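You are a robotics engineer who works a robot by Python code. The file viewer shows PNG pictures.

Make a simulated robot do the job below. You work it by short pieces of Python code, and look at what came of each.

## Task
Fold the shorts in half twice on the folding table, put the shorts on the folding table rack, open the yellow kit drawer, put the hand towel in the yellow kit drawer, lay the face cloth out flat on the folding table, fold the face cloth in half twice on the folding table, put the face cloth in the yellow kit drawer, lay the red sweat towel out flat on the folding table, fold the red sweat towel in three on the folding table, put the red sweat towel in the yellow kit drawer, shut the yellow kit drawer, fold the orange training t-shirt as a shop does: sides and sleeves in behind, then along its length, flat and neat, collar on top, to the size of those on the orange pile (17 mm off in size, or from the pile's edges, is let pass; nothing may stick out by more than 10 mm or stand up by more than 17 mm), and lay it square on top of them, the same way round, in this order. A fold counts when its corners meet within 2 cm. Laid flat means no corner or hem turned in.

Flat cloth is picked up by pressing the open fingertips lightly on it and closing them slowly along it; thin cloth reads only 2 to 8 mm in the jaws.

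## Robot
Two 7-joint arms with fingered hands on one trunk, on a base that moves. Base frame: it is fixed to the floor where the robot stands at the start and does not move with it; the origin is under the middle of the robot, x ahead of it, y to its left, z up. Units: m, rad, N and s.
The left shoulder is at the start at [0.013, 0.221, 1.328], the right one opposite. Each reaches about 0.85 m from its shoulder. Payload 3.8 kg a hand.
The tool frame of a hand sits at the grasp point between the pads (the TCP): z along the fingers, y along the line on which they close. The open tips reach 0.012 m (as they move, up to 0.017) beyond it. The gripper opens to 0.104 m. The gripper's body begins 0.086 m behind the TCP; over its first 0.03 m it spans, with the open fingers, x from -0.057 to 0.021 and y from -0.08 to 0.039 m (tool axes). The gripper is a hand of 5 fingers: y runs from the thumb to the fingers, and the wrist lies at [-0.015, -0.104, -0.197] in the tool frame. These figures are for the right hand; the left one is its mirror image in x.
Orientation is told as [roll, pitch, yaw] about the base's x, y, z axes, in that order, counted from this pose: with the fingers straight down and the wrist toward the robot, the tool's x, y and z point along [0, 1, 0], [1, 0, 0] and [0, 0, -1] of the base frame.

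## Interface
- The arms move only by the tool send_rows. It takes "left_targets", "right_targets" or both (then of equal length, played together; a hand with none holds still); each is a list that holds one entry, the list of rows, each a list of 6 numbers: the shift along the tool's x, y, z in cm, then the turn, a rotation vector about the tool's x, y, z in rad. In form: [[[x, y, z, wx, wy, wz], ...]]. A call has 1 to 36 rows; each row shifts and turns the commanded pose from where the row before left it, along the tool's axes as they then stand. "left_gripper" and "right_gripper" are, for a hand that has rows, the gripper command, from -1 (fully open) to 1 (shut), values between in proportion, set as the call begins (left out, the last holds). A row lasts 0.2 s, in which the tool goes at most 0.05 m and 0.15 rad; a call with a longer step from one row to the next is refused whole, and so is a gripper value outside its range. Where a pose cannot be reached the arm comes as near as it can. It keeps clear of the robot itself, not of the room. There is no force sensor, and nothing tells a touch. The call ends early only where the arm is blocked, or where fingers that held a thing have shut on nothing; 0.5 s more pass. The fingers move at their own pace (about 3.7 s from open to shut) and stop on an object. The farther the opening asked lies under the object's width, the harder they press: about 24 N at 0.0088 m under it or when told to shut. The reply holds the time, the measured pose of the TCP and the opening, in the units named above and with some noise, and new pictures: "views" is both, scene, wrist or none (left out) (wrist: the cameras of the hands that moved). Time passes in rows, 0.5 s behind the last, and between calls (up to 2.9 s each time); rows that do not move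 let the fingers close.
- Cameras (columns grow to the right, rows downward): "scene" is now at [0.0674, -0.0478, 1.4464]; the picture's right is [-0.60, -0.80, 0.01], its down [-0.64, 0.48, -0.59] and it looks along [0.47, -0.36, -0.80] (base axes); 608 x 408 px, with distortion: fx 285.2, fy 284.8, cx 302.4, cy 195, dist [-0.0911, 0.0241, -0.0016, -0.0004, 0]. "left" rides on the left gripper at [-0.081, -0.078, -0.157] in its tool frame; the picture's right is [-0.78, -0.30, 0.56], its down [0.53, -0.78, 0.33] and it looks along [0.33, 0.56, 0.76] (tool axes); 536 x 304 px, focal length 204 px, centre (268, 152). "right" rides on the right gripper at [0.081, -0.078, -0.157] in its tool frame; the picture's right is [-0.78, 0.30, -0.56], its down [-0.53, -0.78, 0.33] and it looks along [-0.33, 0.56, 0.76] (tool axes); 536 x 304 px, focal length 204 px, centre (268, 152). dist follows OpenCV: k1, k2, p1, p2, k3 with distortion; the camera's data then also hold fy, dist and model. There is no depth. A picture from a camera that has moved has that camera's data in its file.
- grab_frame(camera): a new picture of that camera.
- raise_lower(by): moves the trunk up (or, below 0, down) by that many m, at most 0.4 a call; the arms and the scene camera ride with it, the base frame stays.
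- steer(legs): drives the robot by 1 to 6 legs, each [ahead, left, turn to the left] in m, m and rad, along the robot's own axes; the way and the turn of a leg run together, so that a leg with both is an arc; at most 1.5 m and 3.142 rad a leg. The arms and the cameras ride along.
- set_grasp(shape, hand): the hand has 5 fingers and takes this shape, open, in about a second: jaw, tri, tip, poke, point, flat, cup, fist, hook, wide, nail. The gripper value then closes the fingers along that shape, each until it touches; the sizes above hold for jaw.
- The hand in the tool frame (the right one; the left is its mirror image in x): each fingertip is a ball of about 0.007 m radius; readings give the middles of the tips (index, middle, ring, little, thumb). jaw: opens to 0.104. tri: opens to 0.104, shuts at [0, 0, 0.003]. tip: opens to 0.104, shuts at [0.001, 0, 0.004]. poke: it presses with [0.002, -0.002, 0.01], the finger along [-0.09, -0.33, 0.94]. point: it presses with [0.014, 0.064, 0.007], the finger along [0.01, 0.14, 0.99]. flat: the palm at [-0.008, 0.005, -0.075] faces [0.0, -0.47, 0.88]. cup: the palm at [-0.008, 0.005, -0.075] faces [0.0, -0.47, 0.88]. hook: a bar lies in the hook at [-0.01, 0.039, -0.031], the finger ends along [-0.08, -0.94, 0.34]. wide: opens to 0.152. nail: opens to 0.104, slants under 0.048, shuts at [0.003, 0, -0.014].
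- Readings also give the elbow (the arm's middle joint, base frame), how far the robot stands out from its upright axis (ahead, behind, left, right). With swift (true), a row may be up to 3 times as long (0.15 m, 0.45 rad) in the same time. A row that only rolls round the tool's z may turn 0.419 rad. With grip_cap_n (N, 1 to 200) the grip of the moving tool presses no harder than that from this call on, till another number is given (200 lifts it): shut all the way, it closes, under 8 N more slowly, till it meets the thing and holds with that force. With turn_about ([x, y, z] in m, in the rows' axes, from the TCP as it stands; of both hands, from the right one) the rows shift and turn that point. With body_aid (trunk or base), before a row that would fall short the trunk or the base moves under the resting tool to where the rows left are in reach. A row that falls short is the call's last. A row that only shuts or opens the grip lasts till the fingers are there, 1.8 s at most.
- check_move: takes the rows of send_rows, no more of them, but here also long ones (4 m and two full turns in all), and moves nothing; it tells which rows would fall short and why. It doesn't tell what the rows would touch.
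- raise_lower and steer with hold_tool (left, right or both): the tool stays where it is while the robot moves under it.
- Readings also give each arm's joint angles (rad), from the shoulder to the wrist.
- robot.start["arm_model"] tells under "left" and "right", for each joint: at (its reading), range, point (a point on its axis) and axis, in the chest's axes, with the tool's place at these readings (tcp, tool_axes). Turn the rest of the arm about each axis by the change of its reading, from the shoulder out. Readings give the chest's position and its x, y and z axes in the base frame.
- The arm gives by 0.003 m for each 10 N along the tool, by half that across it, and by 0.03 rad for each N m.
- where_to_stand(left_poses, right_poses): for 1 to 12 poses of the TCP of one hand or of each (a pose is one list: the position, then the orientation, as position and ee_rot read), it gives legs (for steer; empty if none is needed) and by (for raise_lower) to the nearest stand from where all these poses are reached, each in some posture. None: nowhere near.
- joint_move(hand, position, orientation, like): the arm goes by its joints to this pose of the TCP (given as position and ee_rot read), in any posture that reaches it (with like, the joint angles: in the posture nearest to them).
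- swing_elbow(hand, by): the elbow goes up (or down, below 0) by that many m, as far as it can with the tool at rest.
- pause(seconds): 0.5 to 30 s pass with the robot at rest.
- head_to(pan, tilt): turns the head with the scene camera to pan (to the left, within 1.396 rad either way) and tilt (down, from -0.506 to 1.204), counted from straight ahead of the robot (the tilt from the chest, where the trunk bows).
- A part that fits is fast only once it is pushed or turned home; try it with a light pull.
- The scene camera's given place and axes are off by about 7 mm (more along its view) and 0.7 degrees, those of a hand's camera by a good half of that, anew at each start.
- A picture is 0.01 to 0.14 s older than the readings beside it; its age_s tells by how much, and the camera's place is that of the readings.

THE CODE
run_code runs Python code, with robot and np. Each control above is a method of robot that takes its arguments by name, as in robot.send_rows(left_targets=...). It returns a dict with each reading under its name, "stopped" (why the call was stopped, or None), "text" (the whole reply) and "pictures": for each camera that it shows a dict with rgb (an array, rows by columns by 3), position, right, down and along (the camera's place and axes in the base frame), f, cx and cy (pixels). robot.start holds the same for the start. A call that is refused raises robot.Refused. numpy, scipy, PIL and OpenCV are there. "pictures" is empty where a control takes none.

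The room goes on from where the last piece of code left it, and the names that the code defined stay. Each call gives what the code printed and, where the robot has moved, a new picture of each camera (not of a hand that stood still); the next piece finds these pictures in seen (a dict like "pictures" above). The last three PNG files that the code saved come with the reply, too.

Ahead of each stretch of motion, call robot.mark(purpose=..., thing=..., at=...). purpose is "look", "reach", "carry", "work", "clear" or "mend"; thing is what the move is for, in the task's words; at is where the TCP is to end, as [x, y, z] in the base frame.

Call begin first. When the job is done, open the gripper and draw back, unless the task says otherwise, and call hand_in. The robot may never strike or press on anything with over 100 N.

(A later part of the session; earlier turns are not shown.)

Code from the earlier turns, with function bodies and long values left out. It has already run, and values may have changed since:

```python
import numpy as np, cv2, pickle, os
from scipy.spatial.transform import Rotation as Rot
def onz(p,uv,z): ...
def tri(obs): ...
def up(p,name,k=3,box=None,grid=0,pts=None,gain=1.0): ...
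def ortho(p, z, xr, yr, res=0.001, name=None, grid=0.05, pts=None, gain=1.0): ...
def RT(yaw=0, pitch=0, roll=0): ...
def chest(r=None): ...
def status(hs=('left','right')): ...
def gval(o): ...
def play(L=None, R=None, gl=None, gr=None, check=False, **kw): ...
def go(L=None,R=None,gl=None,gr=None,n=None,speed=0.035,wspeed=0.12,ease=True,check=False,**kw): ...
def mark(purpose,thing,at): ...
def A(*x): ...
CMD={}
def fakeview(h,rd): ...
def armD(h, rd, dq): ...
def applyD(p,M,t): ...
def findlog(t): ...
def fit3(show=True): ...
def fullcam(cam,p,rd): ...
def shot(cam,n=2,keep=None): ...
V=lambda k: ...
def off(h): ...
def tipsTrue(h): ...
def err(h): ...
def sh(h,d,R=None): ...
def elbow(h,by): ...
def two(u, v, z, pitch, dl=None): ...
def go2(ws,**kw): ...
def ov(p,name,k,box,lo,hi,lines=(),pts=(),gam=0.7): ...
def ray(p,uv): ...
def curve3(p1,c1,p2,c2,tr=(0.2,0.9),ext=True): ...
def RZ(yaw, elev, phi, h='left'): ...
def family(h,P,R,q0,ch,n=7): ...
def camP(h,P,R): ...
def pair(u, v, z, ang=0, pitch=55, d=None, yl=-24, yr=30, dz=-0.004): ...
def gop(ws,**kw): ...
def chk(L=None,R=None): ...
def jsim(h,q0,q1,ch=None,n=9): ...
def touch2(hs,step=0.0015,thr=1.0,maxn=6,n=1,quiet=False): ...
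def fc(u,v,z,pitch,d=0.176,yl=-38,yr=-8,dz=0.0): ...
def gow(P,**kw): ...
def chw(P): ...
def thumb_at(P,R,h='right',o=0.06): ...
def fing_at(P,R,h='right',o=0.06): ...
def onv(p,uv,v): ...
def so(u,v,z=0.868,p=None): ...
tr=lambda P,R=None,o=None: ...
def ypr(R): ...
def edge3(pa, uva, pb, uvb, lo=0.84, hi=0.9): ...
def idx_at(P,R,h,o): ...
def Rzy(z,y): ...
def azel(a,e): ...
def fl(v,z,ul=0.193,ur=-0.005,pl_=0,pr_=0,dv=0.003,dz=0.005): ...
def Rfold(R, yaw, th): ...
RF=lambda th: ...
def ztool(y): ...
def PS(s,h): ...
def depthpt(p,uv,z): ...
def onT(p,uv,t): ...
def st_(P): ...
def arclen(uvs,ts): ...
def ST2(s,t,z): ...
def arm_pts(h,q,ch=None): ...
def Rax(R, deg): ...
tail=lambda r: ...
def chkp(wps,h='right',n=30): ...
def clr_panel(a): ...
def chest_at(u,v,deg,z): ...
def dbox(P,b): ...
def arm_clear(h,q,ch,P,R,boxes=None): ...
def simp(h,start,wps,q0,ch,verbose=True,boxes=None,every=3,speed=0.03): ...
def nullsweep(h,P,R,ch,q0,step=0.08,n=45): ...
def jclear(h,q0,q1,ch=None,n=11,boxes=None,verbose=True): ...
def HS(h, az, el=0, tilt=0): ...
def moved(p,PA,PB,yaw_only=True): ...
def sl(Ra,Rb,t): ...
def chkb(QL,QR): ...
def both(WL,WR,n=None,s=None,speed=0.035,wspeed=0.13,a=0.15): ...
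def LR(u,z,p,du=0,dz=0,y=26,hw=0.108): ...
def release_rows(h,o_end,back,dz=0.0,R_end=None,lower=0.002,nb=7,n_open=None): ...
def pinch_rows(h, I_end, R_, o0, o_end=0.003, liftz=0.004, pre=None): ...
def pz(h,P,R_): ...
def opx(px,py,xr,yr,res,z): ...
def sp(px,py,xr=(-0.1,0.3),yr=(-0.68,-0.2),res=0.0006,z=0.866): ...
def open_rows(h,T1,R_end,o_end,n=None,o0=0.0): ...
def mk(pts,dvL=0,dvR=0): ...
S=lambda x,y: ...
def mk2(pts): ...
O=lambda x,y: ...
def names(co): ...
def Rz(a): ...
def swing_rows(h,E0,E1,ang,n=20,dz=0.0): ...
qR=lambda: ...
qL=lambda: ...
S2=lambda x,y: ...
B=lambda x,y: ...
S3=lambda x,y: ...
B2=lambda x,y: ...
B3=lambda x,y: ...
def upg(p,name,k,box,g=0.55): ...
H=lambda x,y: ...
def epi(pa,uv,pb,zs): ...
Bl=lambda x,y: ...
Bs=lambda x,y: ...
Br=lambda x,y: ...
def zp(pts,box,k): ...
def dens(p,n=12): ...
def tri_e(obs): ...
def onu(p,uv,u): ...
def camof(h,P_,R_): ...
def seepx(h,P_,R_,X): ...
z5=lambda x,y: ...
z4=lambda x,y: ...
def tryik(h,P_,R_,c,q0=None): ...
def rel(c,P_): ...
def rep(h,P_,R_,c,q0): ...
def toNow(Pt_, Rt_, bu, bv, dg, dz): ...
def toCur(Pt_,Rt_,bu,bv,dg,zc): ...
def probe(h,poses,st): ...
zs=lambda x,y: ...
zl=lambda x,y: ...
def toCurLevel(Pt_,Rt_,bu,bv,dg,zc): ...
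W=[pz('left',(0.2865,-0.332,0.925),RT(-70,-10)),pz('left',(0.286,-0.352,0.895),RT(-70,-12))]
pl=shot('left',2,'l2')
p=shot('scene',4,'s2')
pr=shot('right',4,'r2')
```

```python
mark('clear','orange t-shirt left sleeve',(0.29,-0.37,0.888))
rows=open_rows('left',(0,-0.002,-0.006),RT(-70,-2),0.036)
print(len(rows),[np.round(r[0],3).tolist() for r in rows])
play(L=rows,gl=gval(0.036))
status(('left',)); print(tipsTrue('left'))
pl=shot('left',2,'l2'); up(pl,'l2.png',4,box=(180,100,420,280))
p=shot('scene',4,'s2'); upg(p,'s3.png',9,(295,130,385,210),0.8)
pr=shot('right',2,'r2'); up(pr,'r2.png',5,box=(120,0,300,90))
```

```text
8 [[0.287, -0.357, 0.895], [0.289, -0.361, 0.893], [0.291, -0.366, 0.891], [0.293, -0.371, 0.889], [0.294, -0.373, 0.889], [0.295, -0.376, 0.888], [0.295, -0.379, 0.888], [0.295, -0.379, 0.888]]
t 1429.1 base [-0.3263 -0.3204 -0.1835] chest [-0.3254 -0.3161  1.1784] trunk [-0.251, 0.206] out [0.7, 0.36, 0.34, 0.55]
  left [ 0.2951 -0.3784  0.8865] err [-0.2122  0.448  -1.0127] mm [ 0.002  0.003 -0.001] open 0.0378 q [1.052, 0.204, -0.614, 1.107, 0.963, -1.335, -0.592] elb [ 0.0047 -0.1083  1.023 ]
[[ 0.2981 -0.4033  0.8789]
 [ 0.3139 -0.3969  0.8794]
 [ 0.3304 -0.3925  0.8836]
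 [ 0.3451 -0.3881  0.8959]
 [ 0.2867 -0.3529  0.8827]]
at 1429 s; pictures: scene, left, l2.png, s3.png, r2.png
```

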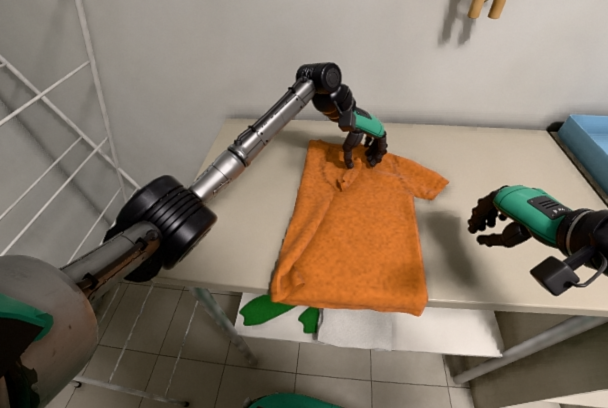

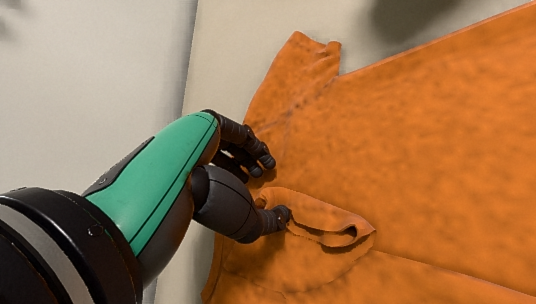

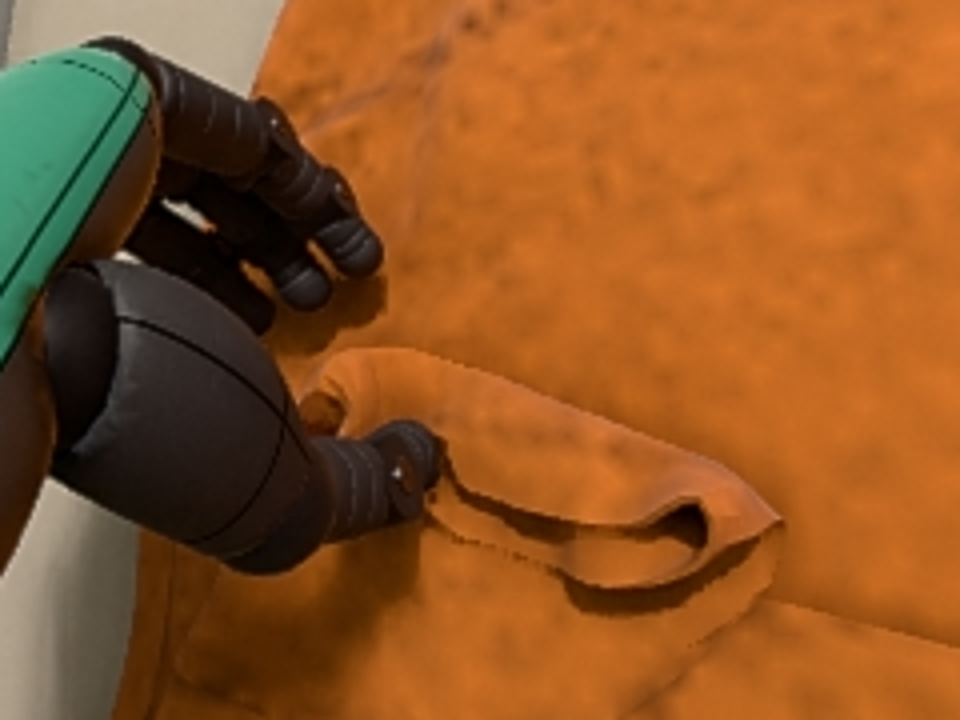

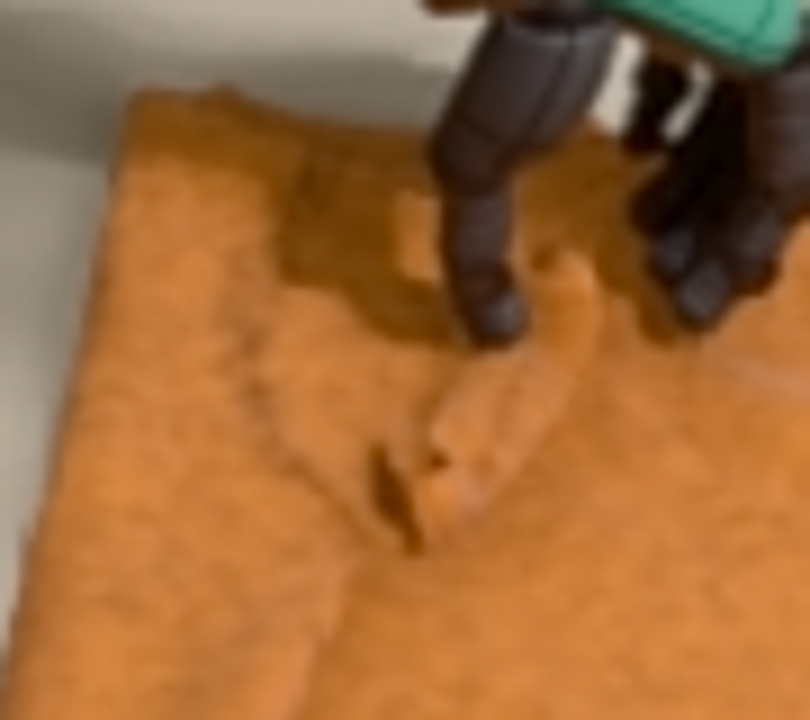

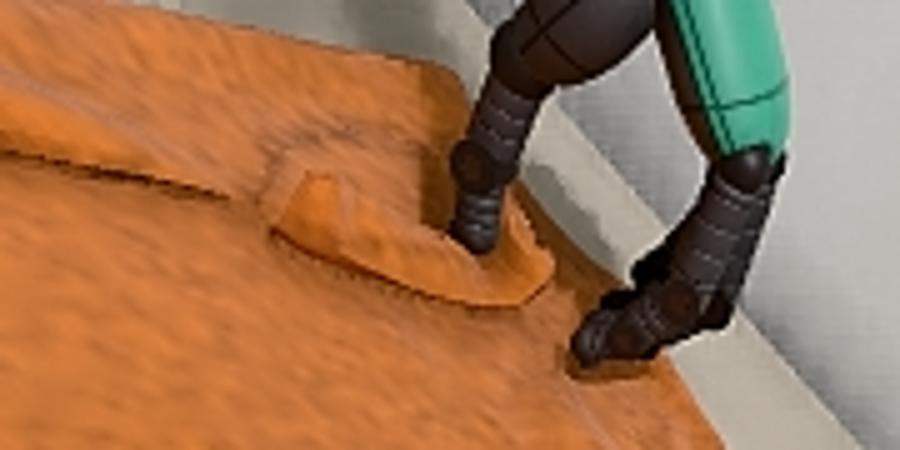

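```python
mark('work','orange t-shirt left cuff',(0.283,-0.345,0.886))
o=0.036; R1=RT(-72,6)
W=[thumb_at(A(0.286,-0.349,0.896),RT(-71,0),'left',o),thumb_at(A(0.280,-0.325,0.895),RT(-72,4),'left',o),thumb_at(A(0.277,-0.316,0.881),R1,'left',o)]
if chkp(W,'left'): go(L=W,n=7)
status(('left',)); print(tipsTrue('left'))
pl=shot('left',2,'l2'); up(pl,'l2.png',4,box=(180,100,420,280))
p=shot('scene',4,'s2'); upg(p,'s3.png',9,(295,130,385,210),0.8)
pr=shot('right',2,'r2'); up(pr,'r2.png',5,box=(120,0,300,90))
```

```text
2 every row is in reach
t 1430.9 base [-0.3263 -0.3204 -0.1835] chest [-0.3253 -0.3161  1.1783] trunk [-0.251, 0.206] out [0.68, 0.36, 0.38, 0.55]
  left [ 0.2847 -0.3415  0.8869] err [-0.0453 -0.0613 -1.0737] mm [ 0.001  0.002 -0.   ] open 0.0378 q [0.897, 0.332, -0.503, 1.299, 1.079, -1.3, -0.686] elb [-0.0191 -0.0635  0.9941]
[[ 0.2869 -0.3672  0.8828]
 [ 0.3028 -0.3613  0.8832]
 [ 0.3193 -0.3569  0.8876]
 [ 0.3336 -0.3513  0.8999]
 [ 0.2772 -0.3164  0.8794]]
at 1431 s; pictures: scene, left, l2.png, s3.png, r2.png
```

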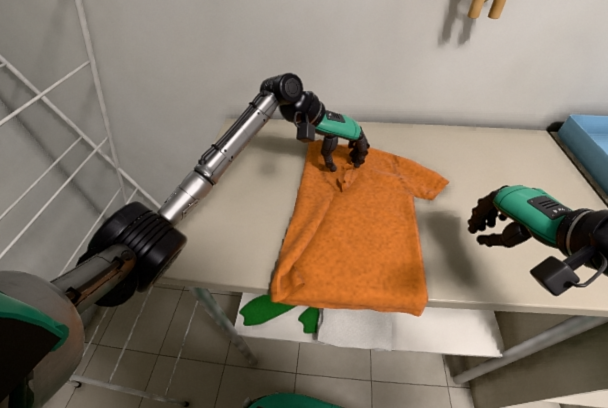

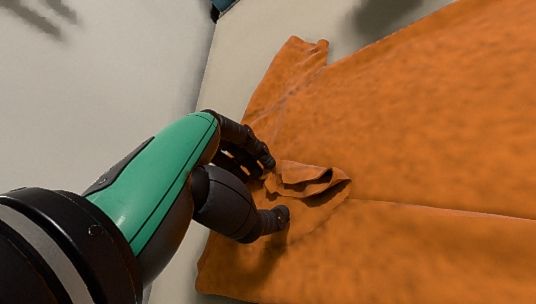

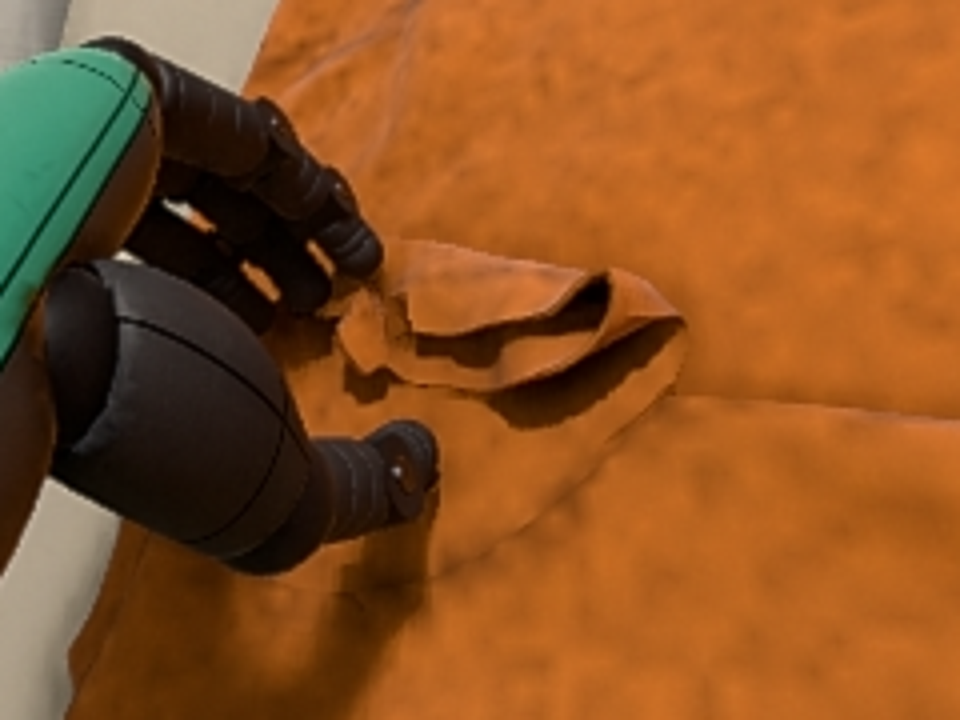

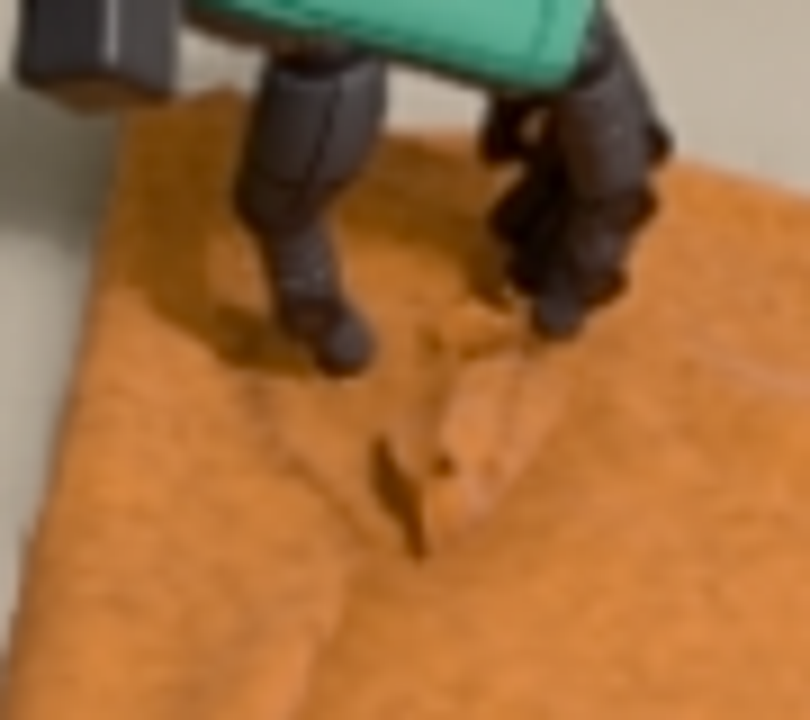

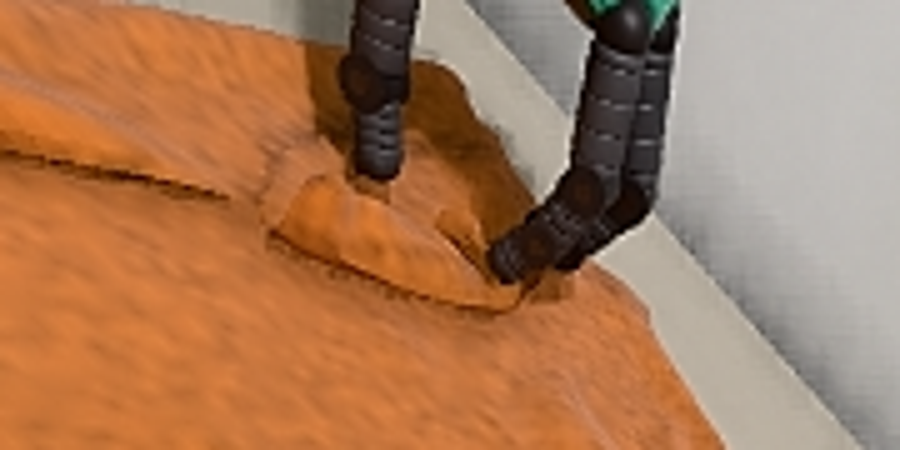

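```python
mark('work','orange t-shirt left cuff',(0.262,-0.405,0.888))
o=0.036
W=[thumb_at(A(0.270,-0.333,0.8795),RT(-72,14),'left',o),thumb_at(A(0.264,-0.350,0.886),RT(-73,16),'left',o),thumb_at(A(0.259,-0.368,0.885),RT(-74,15),'left',o),thumb_at(A(0.256,-0.382,0.878),RT(-74,12),'left',o)]
if chkp(W,'left'): go(L=W,n=10)
status(('left',)); print(tipsTrue('left'))
pl=shot('left',2,'l2'); up(pl,'l2.png',4,box=(180,100,420,280))
p=shot('scene',4,'s2'); upg(p,'s3.png',9,(295,130,385,210),0.8)
pr=shot('right',2,'r2'); up(pr,'r2.png',5,box=(120,0,300,90))
```

```text
3 every row is in reach
t 1433.2 base [-0.3263 -0.3204 -0.1835] chest [-0.3254 -0.3163  1.1783] trunk [-0.251, 0.206] out [0.66, 0.36, 0.35, 0.55]
  left [ 0.2627 -0.4069  0.8867] err [-0.1466 -0.054  -1.0199] mm [-0.003  0.001 -0.001] open 0.0378 q [0.848, 0.246, -0.525, 1.34, 1.065, -1.199, -0.672] elb [-0.0286 -0.0872  0.979 ]
[[ 0.2639 -0.4329  0.8854]
 [ 0.2801 -0.4276  0.8857]
 [ 0.2965 -0.4233  0.8901]
 [ 0.3107 -0.4169  0.9023]
 [ 0.2563 -0.3824  0.8764]]
at 1433 s; pictures: scene, left, l2.png, s3.png, r2.png
```

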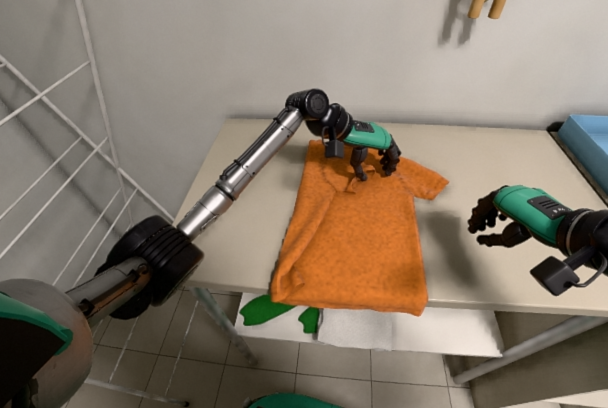

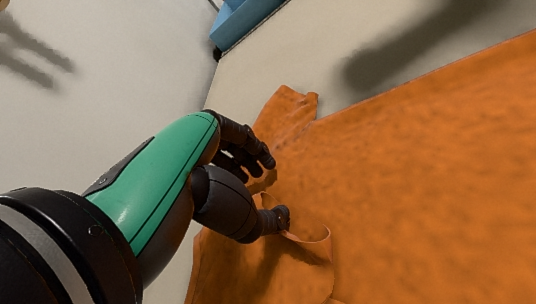

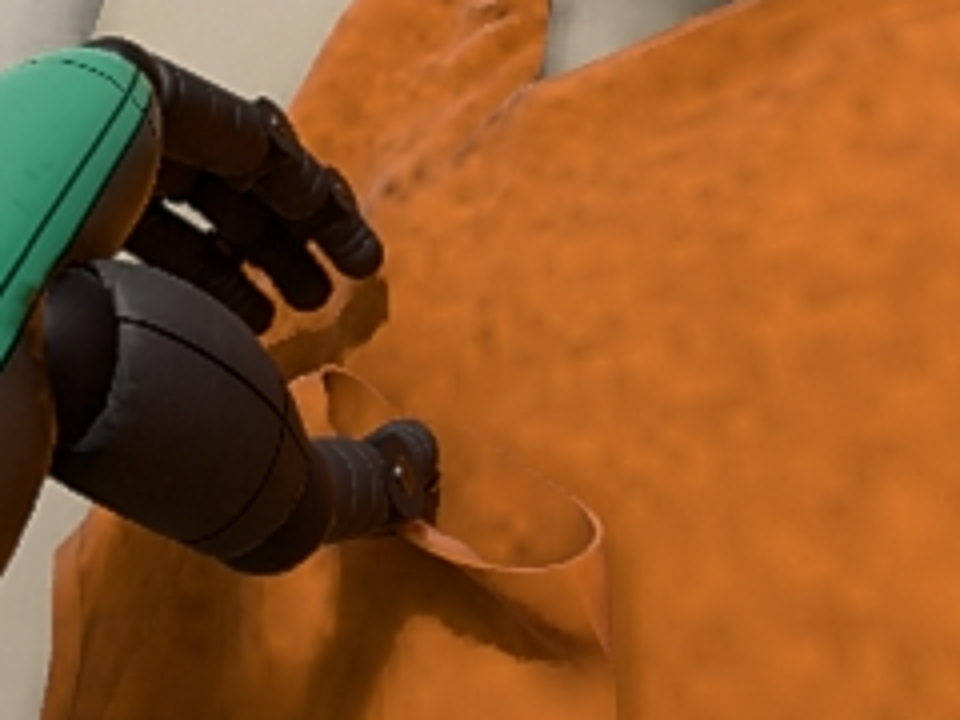

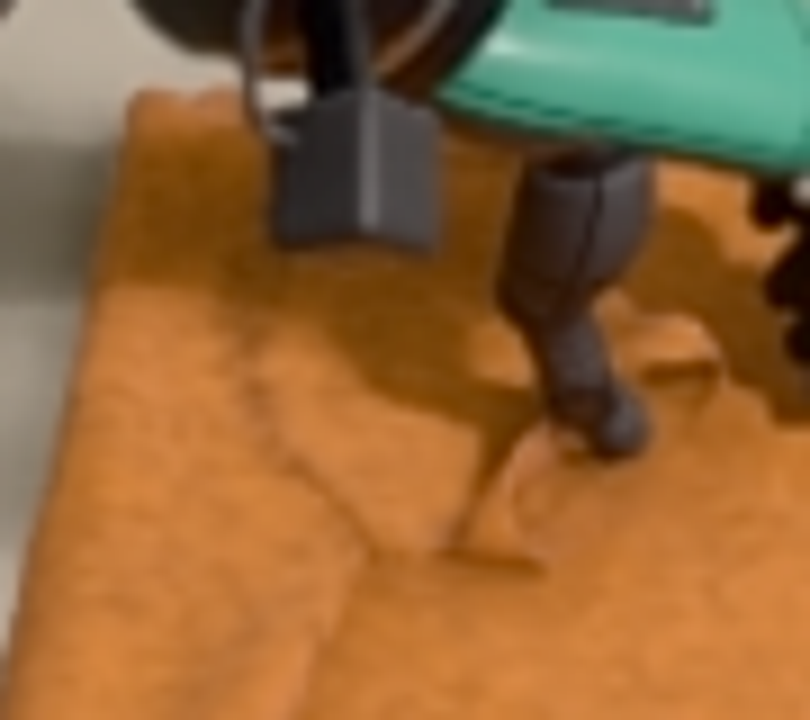

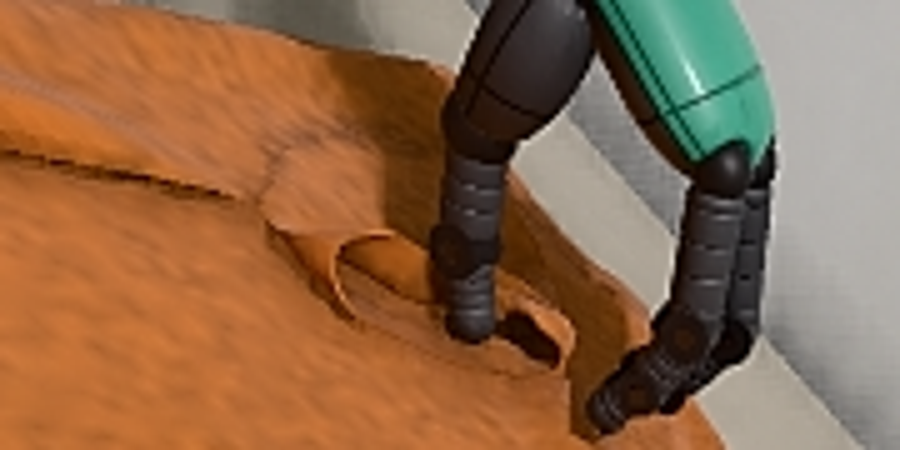

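```python
mark('work','orange t-shirt left cuff',(0.258,-0.40,0.886))
o=0.036
W=[thumb_at(A(0.256,-0.386,0.893),RT(-74,12),'left',o),thumb_at(A(0.258,-0.360,0.906),RT(-73,12),'left',o),thumb_at(A(0.262,-0.332,0.895),RT(-72,14),'left',o),thumb_at(A(0.262,-0.330,0.879),RT(-72,14),'left',o),thumb_at(A(0.257,-0.355,0.8785),RT(-73,14),'left',o),thumb_at(A(0.252,-0.378,0.8765),RT(-74,12),'left',o)]
if chkp(W,'left'): go(L=W,n=16)
status(('left',)); print(tipsTrue('left'))
pl=shot('left',2,'l2'); up(pl,'l2.png',4,box=(180,100,420,280))
p=shot('scene',4,'s2'); upg(p,'s3.png',9,(295,130,385,210),0.8)
pr=shot('right',2,'r2'); up(pr,'r2.png',5,box=(120,0,300,90))
```

```text
4 every row is in reach
t 1437.0 base [-0.3263 -0.3204 -0.1835] chest [-0.3254 -0.3161  1.1783] trunk [-0.251, 0.206] out [0.66, 0.36, 0.36, 0.55]
  left [ 0.2585 -0.4028  0.8848] err [-0.2939 -0.0294 -1.4909] mm [-0.002  0.001  0.002] open 0.0378 q [0.829, 0.258, -0.52, 1.368, 1.065, -1.203, -0.665] elb [-0.0319 -0.0834  0.9759]
[[ 0.2598 -0.4287  0.8834]
 [ 0.276  -0.4234  0.8838]
 [ 0.2924 -0.419   0.8882]
 [ 0.3065 -0.4126  0.9004]
 [ 0.252  -0.3783  0.8745]]
at 1437 s; pictures: scene, left, l2.png, s3.png, r2.png
```

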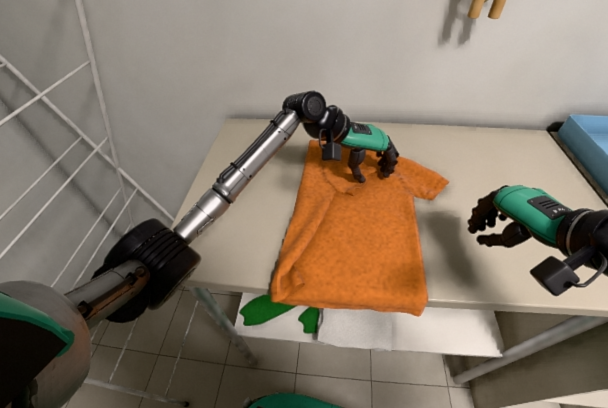

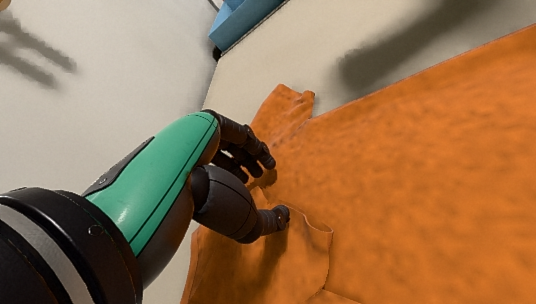

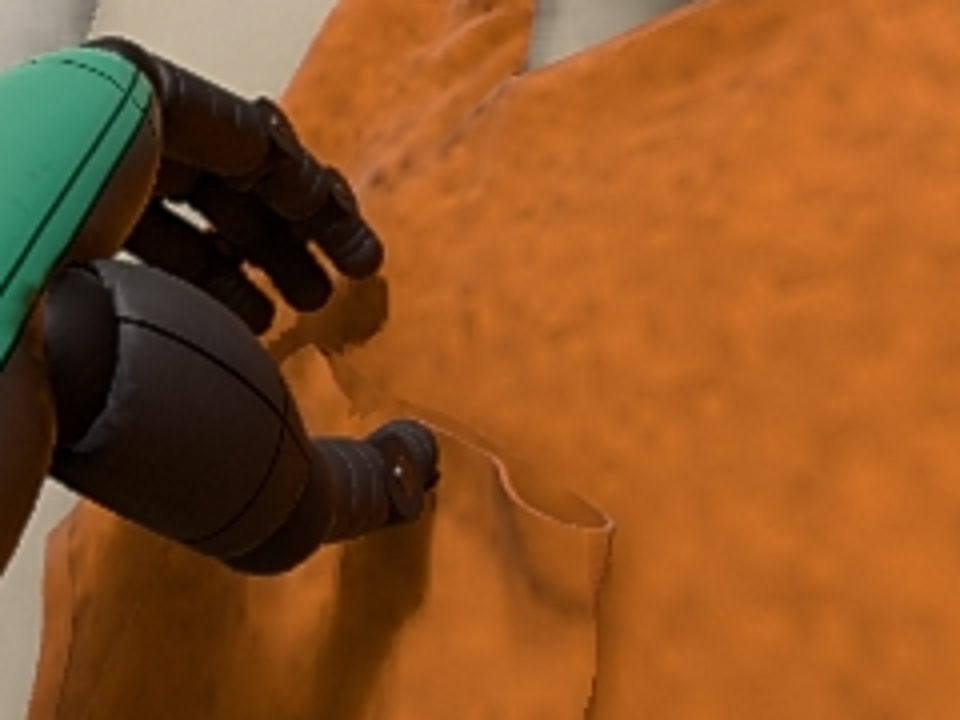

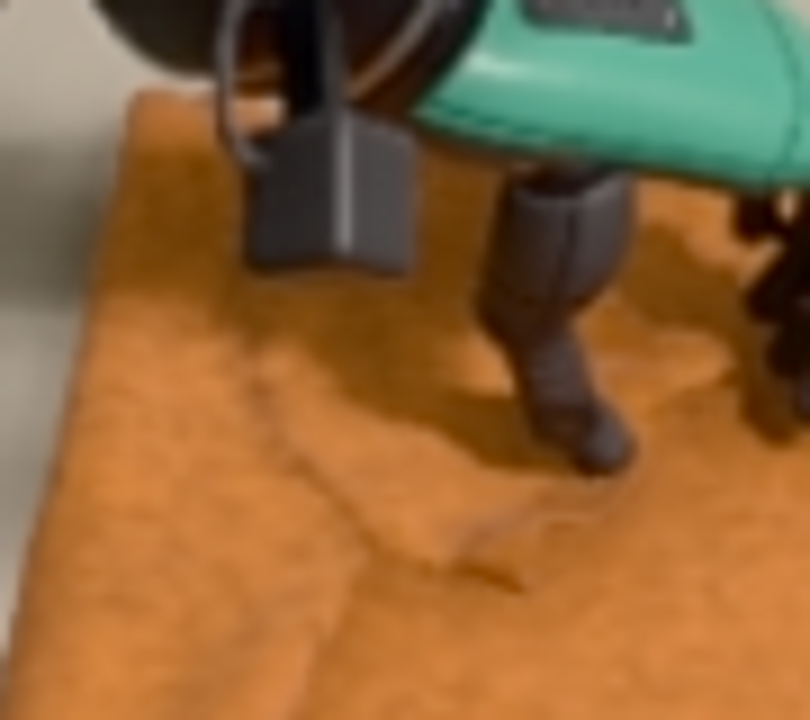

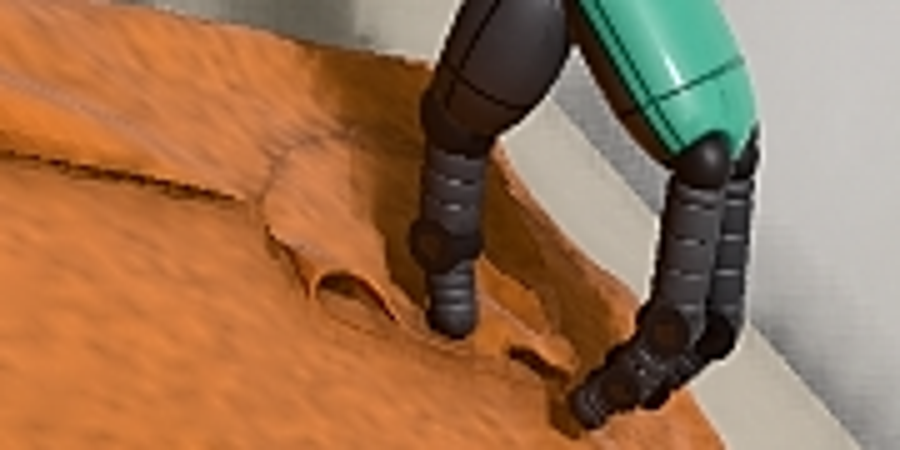

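```python
c=chest()
for yaw,pit in [(-60,10),(-40,20),(-20,30),(-20,50),(0,30),(0,50),(20,30),(20,50),(40,30),(40,10)]:
    print('L',yaw,pit,rep('left',(0.005,-0.262,0.885),RT(yaw,pit),c,[0.0,0.8,0.0,2.2,0.0,-1.0,0.0]))
for yaw,pit in [(20,30),(40,10),(40,30),(40,50),(60,10),(60,30),(60,50),(80,30),(90,10)]:
    print('R',yaw,pit,rep('right',(0.005,-0.268,0.885),RT(yaw,pit),c,qR()))
```

```text
L -60 10 [-0.07, 1.03, -0.25, 2.48, 0.95, -0.92, -0.02] e0.026 elb[0.06, 0.47, -0.16] wr[0.25, 0.23, -0.09] cl0.065
L -40 20 [-0.41, 0.68, -0.17, 2.48, 0.44, -0.74, 0.1] e0.058 elb[-0.02, 0.4, -0.22] wr[0.19, 0.21, -0.12] cl0.06
L -20 30 [-0.82, 0.0, -0.33, 2.48, -0.42, -0.35, 0.16] e0.051 elb[-0.15, 0.21, -0.22] wr[0.15, 0.16, -0.16] cl0.06
L -20 50 [-1.01, -0.03, -0.22, 2.48, -0.6, 0.15, 0.37] e0.001 elb[-0.19, 0.21, -0.18] wr[0.13, 0.16, -0.23] cl0.05
L 0 30 [-0.67, 0.13, -0.66, 2.48, -1.27, -0.9, 0.96] e0.025 elb[-0.12, 0.24, -0.24] wr[0.15, 0.09, -0.16] cl0.064
L 0 50 [-0.87, 0.1, -0.54, 2.4, -2.01, -0.62, 1.67] e0.000 elb[-0.17, 0.24, -0.21] wr[0.13, 0.09, -0.23] cl0.057
L 20 30 [-0.47, 0.1, -0.83, 2.42, -1.43, -1.36, 1.08] e0.000 elb[-0.08, 0.23, -0.27] wr[0.16, 0.03, -0.16] cl0.065
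L 20 50 [-0.62, 0.06, -0.77, 2.23, -1.94, -1.16, 1.49] e0.000 elb[-0.11, 0.22, -0.25] wr[0.15, 0.02, -0.23] cl0.057
L 40 30 [-0.3, -0.08, -0.87, 2.22, -1.58, -1.69, 1.19] e0.000 elb[-0.03, 0.18, -0.28] wr[0.2, -0.02, -0.15] cl0.062
L 40 10 [-0.14, -0.07, -0.79, 2.36, -1.17, -1.92, 1.02] e0.000 elb[0.02, 0.18, -0.29] wr[0.23, 0.02, -0.09] cl0.07
R 20 30 [0.06, 0.31, -1.11, 2.32, -0.59, -1.05, 0.67] e0.000 elb[0.07, -0.28, -0.28] wr[0.18, -0.0, -0.16] cl0.06
R 40 10 [0.51, 0.34, -1.07, 2.28, 0.24, -1.35, 0.42] e0.000 elb[0.19, -0.29, -0.24] wr[0.25, -0.01, -0.09] cl0.066
R 40 30 [0.16, 0.47, -0.97, 2.35, -0.01, -0.84, 0.33] e0.000 elb[0.1, -0.33, -0.27] wr[0.23, -0.05, -0.15] cl0.054
R 40 50 [-0.15, 0.46, -0.82, 2.25, -0.13, -0.22, 0.24] e0.000 elb[0.02, -0.33, -0.27] wr[0.22, -0.07, -0.22] cl0.038
R 60 10 [0.61, 0.42, -1.02, 2.21, 0.66, -1.21, 0.07] e0.000 elb[0.21, -0.32, -0.22] wr[0.3, -0.03, -0.08] cl0.065
R 60 30 [0.38, 0.59, -0.95, 2.26, 0.68, -0.7, -0.1] e0.000 elb[0.15, -0.36, -0.23] wr[0.29, -0.08, -0.14] cl0.049
R 60 50 [0.47, 0.78, -1.19, 2.16, 0.79, -0.03, -0.18] e0.000 elb[0.15, -0.41, -0.2] wr[0.28, -0.1, -0.22] cl0.026
R 80 30 [0.57, 0.59, -0.97, 2.08, 1.37, -0.78, -0.69] e0.000 elb[0.19, -0.36, -0.21] wr[0.35, -0.08, -0.14] cl0.048
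R 90 10 [0.79, 0.41, -1.03, 1.99, 1.25, -1.21, -0.54] e0.000 elb[0.25, -0.31, -0.18] wr[0.37, -0.03, -0.08] cl0.065
at 1437 s; pictures: none, as the robot has not moved
```

```python
def ypr(R_):
    # yaw,pitch of the RT convention (roll ~0)
    x=R_[:,0]; yaw=np.degrees(np.arctan2(-x[0],x[1])); M=RT(yaw,0).T@R_; rv=np.degrees(Rot.from_matrix(M).as_rotvec()); return round(yaw,1),np.round(rv,1)
print(ypr(CMD['right'][1]),ypr(RT(50,25)))
WL=[pz('left',(0.256,-0.39,0.915),RT(-72,10)),pz('left',(0.245,-0.31,0.945),RT(-66,8)),pz('left',(0.235,-0.22,0.945),RT(-60,6))]
WR=[pz('right',(0.06,-0.47,0.935),sl(CMD['right'][1],RT(55,25),0.3)),pz('right',(0.03,-0.37,0.935),sl(CMD['right'][1],RT(55,25),0.7)),pz('right',(0.008,-0.285,0.92),RT(55,25))]
QL,QR=both(WL,WR,n=14)
if chkb(QL,QR):
    mark('reach','orange t-shirt left hem corner',(0.008,-0.285,0.92))
    play(L=QL,R=QR,gr=gval(0.036))
status()
pr=shot('right',3,'r3'); up(pr,'r3.png',4,box=(160,100,400,290))
p=shot('scene',3,'s3'); up(p,'s3.png',3,box=(180,80,480,340))
pl=shot('left',2,'l3'); up(pl,'l3.png',2)
```

```text
(np.float64(20.0), array([-15.1,  -0.1,  -0. ])) (np.float64(50.0), array([-25.,  -0.,   0.]))
left max step 2.48 0.029
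right max step 2.42 0.059
['every row is in reach']
t 1440.3 base [-0.3263 -0.3204 -0.1835] chest [-0.3253 -0.3163  1.1783] trunk [-0.251, 0.206] out [0.6, 0.36, 0.47, 0.43]
  left [ 0.2349 -0.2209  0.9454] err [-0.0257 -0.154  -1.5326] mm [ 0.001  0.003 -0.005] open 0.0378 q [0.649, 0.642, -0.257, 1.787, 1.141, -1.417, -0.419] elb [-0.0725  0.034   0.9841]
  right [ 0.0066 -0.2849  0.9173] err [-0.0952  0.0214 -0.9078] mm [-0.003  0.005 -0.001] open 0.034 q [0.419, 0.564, -0.899, 2.37, 0.586, -0.942, 0.079] elb [-0.2564 -0.6924  0.9329]
at 1440 s; pictures: scene, right, left, r3.png, s3.png, l3.png
```

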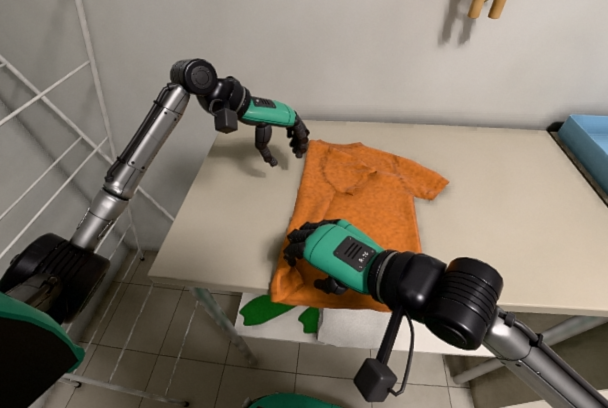

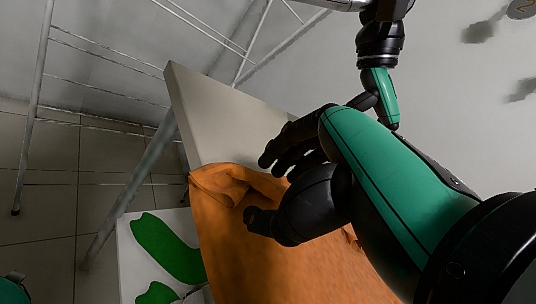

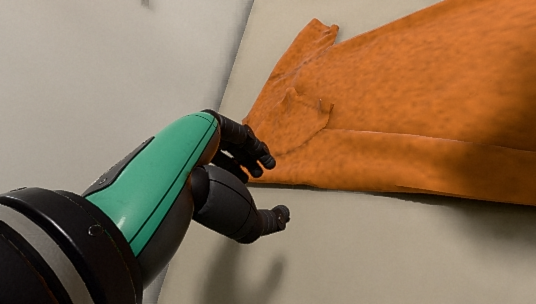

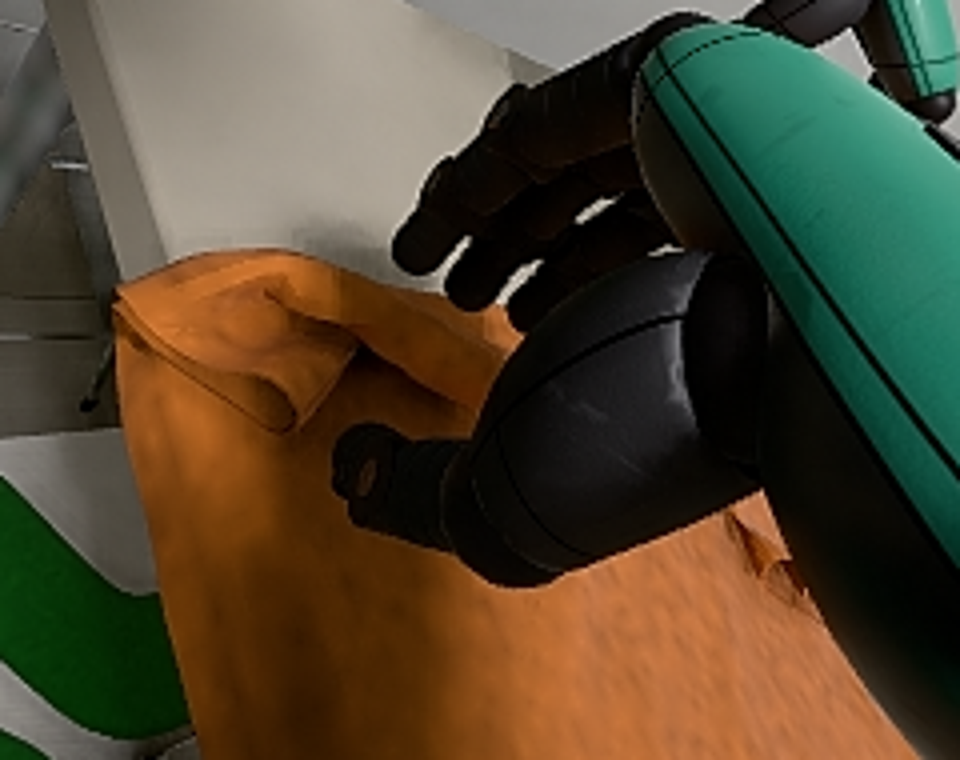

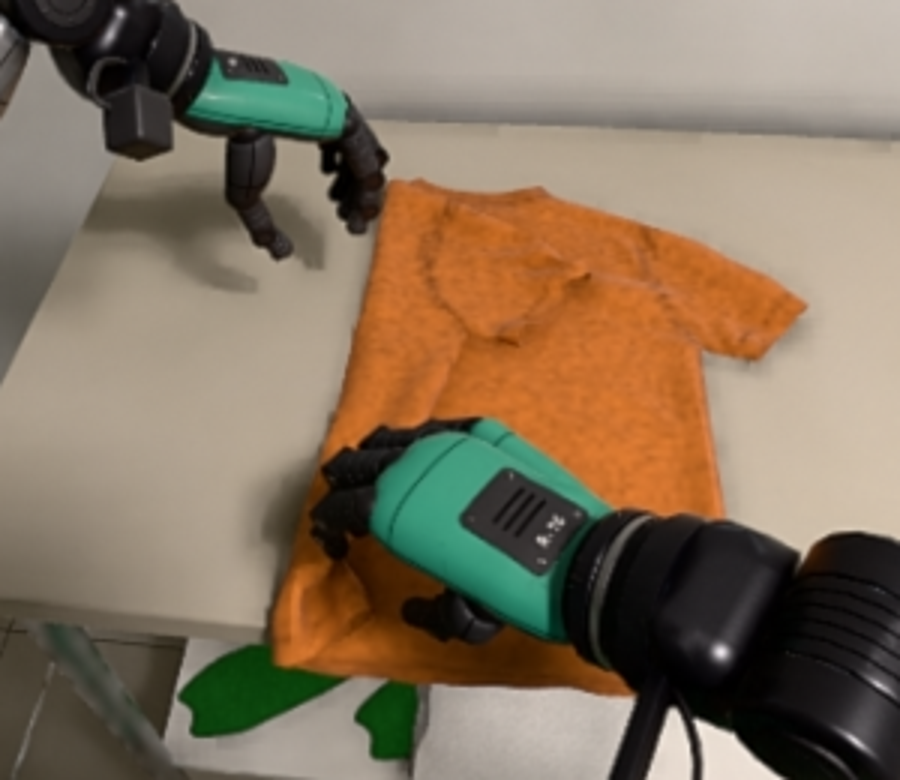

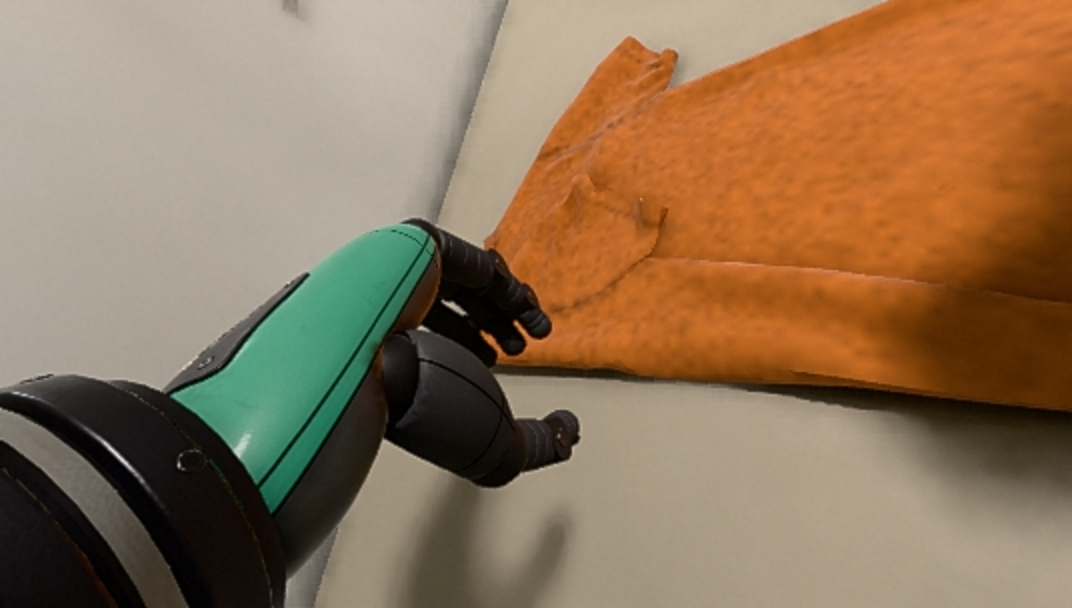

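```python
pr=shot('right',6,'r3'); bx=(180,150,290,225); upg(pr,'r3.png',9,bx,0.6)
p=V('s2'); bs=(255,250,325,315); upg(p,'s2.png',13,bs,0.9)
```

```text
at 1440 s; pictures: r3.png, s2.png
```

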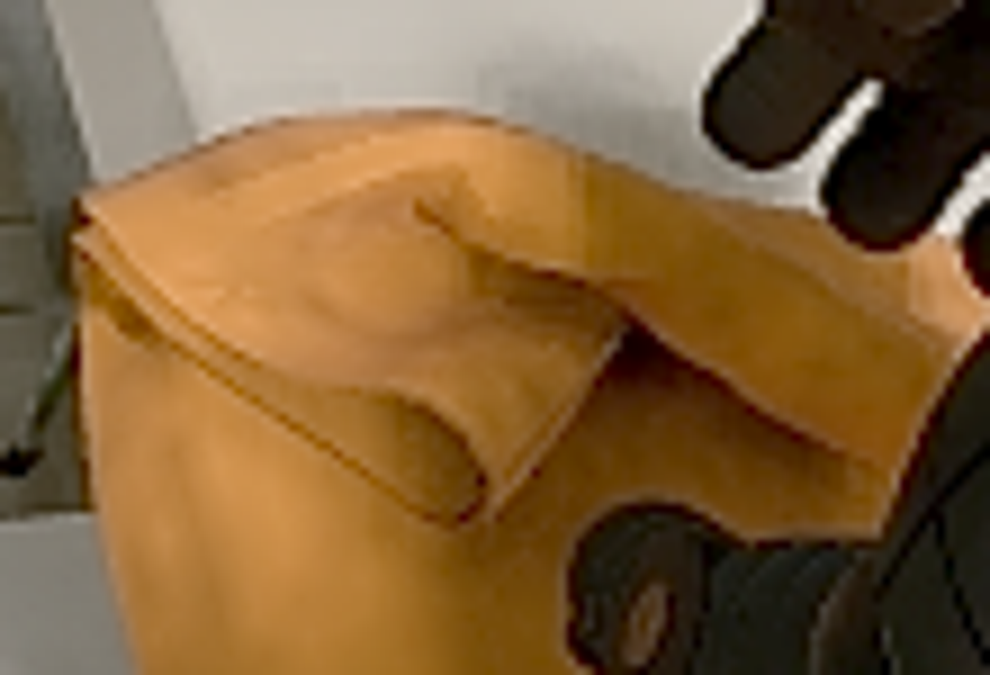

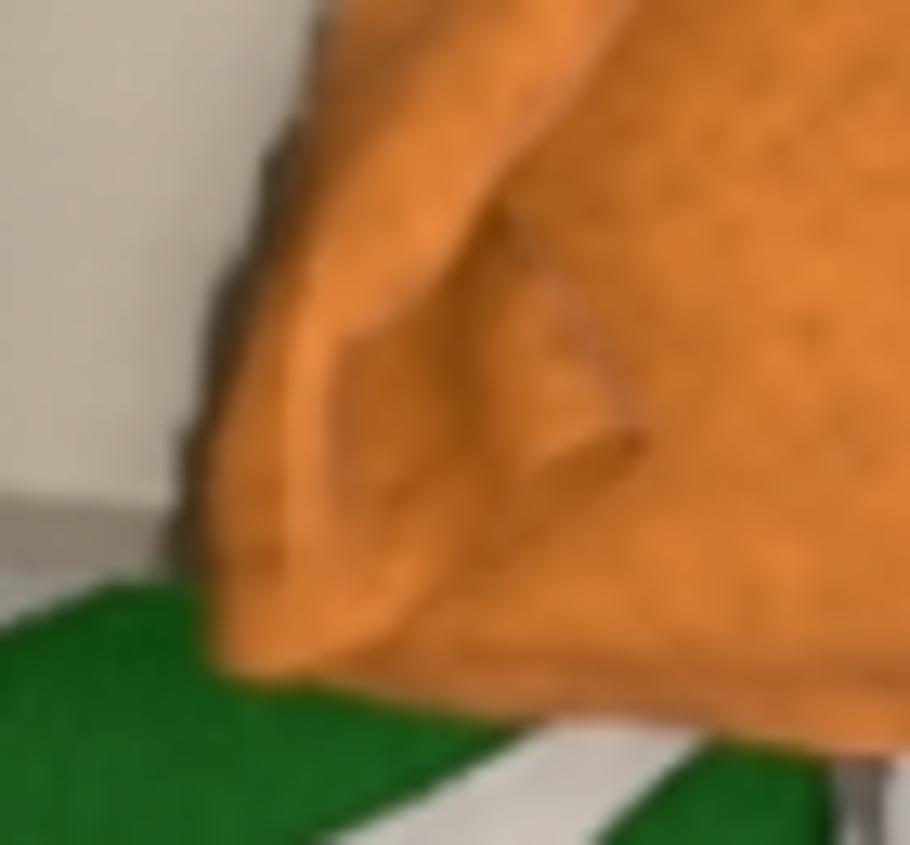

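```python
a=zp([(485,505),(400,398),(628,322),(85,225),(420,205),(440,120)],bx,9); b=zp([(645,440),(545,462),(505,205),(245,672),(345,345),(300,330)],bs,13)
for n,x,y in zip('corner looptop seamkink apex pleatend rolltop'.split(),a,b):
    print(n,tri([(pr,x),(p,y)]))
for q in [(450,522),(300,425),(150,325)]: print(q,np.round(onz(pr,zp([q],bx,9)[0],0.866),4))
print(tipsTrue('right'))
```

```text
corner (array([ 0.0066, -0.2803,  0.8758]), [array([-0.1, -0. ]), array([ 0., -0.])])
looptop (array([ 0.0012, -0.2675,  0.8762]), [array([1.2, 0.5]), array([-0.6,  0.6])])
seamkink (array([ 0.0353, -0.2596,  0.8801]), [array([-0.2, -0.1]), array([ 0.1, -0.1])])
apex (array([-0.0211, -0.233 ,  0.8598]), [array([-0.4, -0.1]), array([ 0.1, -0.2])])
pleatend (array([ 0.0148, -0.2405,  0.8759]), [array([1. , 0.4]), array([-0.5,  0.6])])
rolltop (array([ 0.0105, -0.2369,  0.8883]), [array([0.8, 0.4]), array([-0.4,  0.4])])
(450, 522) [ 0.0098 -0.2773  0.866 ]
(300, 425) [-0.0058 -0.2638  0.866 ]
(150, 325) [-0.0205 -0.2506  0.866 ]
[[ 0.0159 -0.2614  0.9249]
 [ 0.0306 -0.2712  0.9246]
 [ 0.0429 -0.2821  0.9287]
 [ 0.0535 -0.2942  0.9403]
 [-0.0054 -0.3034  0.9046]]
at 1440 s; pictures: none, as the robot has not moved
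```

```python
o=0.034
W=[thumb_at(A(0.010,-0.306,0.892),RT(74,20),'right',o),thumb_at(A(0.015,-0.304,0.8745),RT(88,17),'right',o)]
if chkp(W,'right'):
    mark('reach','orange t-shirt left hem corner',W[-1][0]+off('right'))
    go(R=W,n=8)
status(('right',)); print(tipsTrue('right'))
pr=shot('right',4,'r4'); upg(pr,'r4.png',6,(190,120,340,260),0.6)
p=shot('scene',3,'s4'); upg(p,'s4.png',8,(250,220,360,325),0.8)
```

```text
5 every row is in reach
t 1442.4 base [-0.3263 -0.3204 -0.1835] chest [-0.3253 -0.3161  1.1783] trunk [-0.251, 0.206] out [0.6, 0.36, 0.47, 0.41]
  right [ 0.0151 -0.2806  0.8831] err [ 0.274   0.2057 -0.273 ] mm [ 0.001 -0.002  0.002] open 0.034 q [0.75, 0.503, -1.005, 1.99, 1.365, -1.061, -0.646] elb [-0.1777 -0.6884  0.9691]
[[ 0.0107 -0.2563  0.8871]
 [ 0.0284 -0.2565  0.8868]
 [ 0.0447 -0.2584  0.8911]
 [ 0.0602 -0.2611  0.9032]
 [ 0.0158 -0.3054  0.8731]]
at 1442 s; pictures: scene, right, r4.png, s4.png
```

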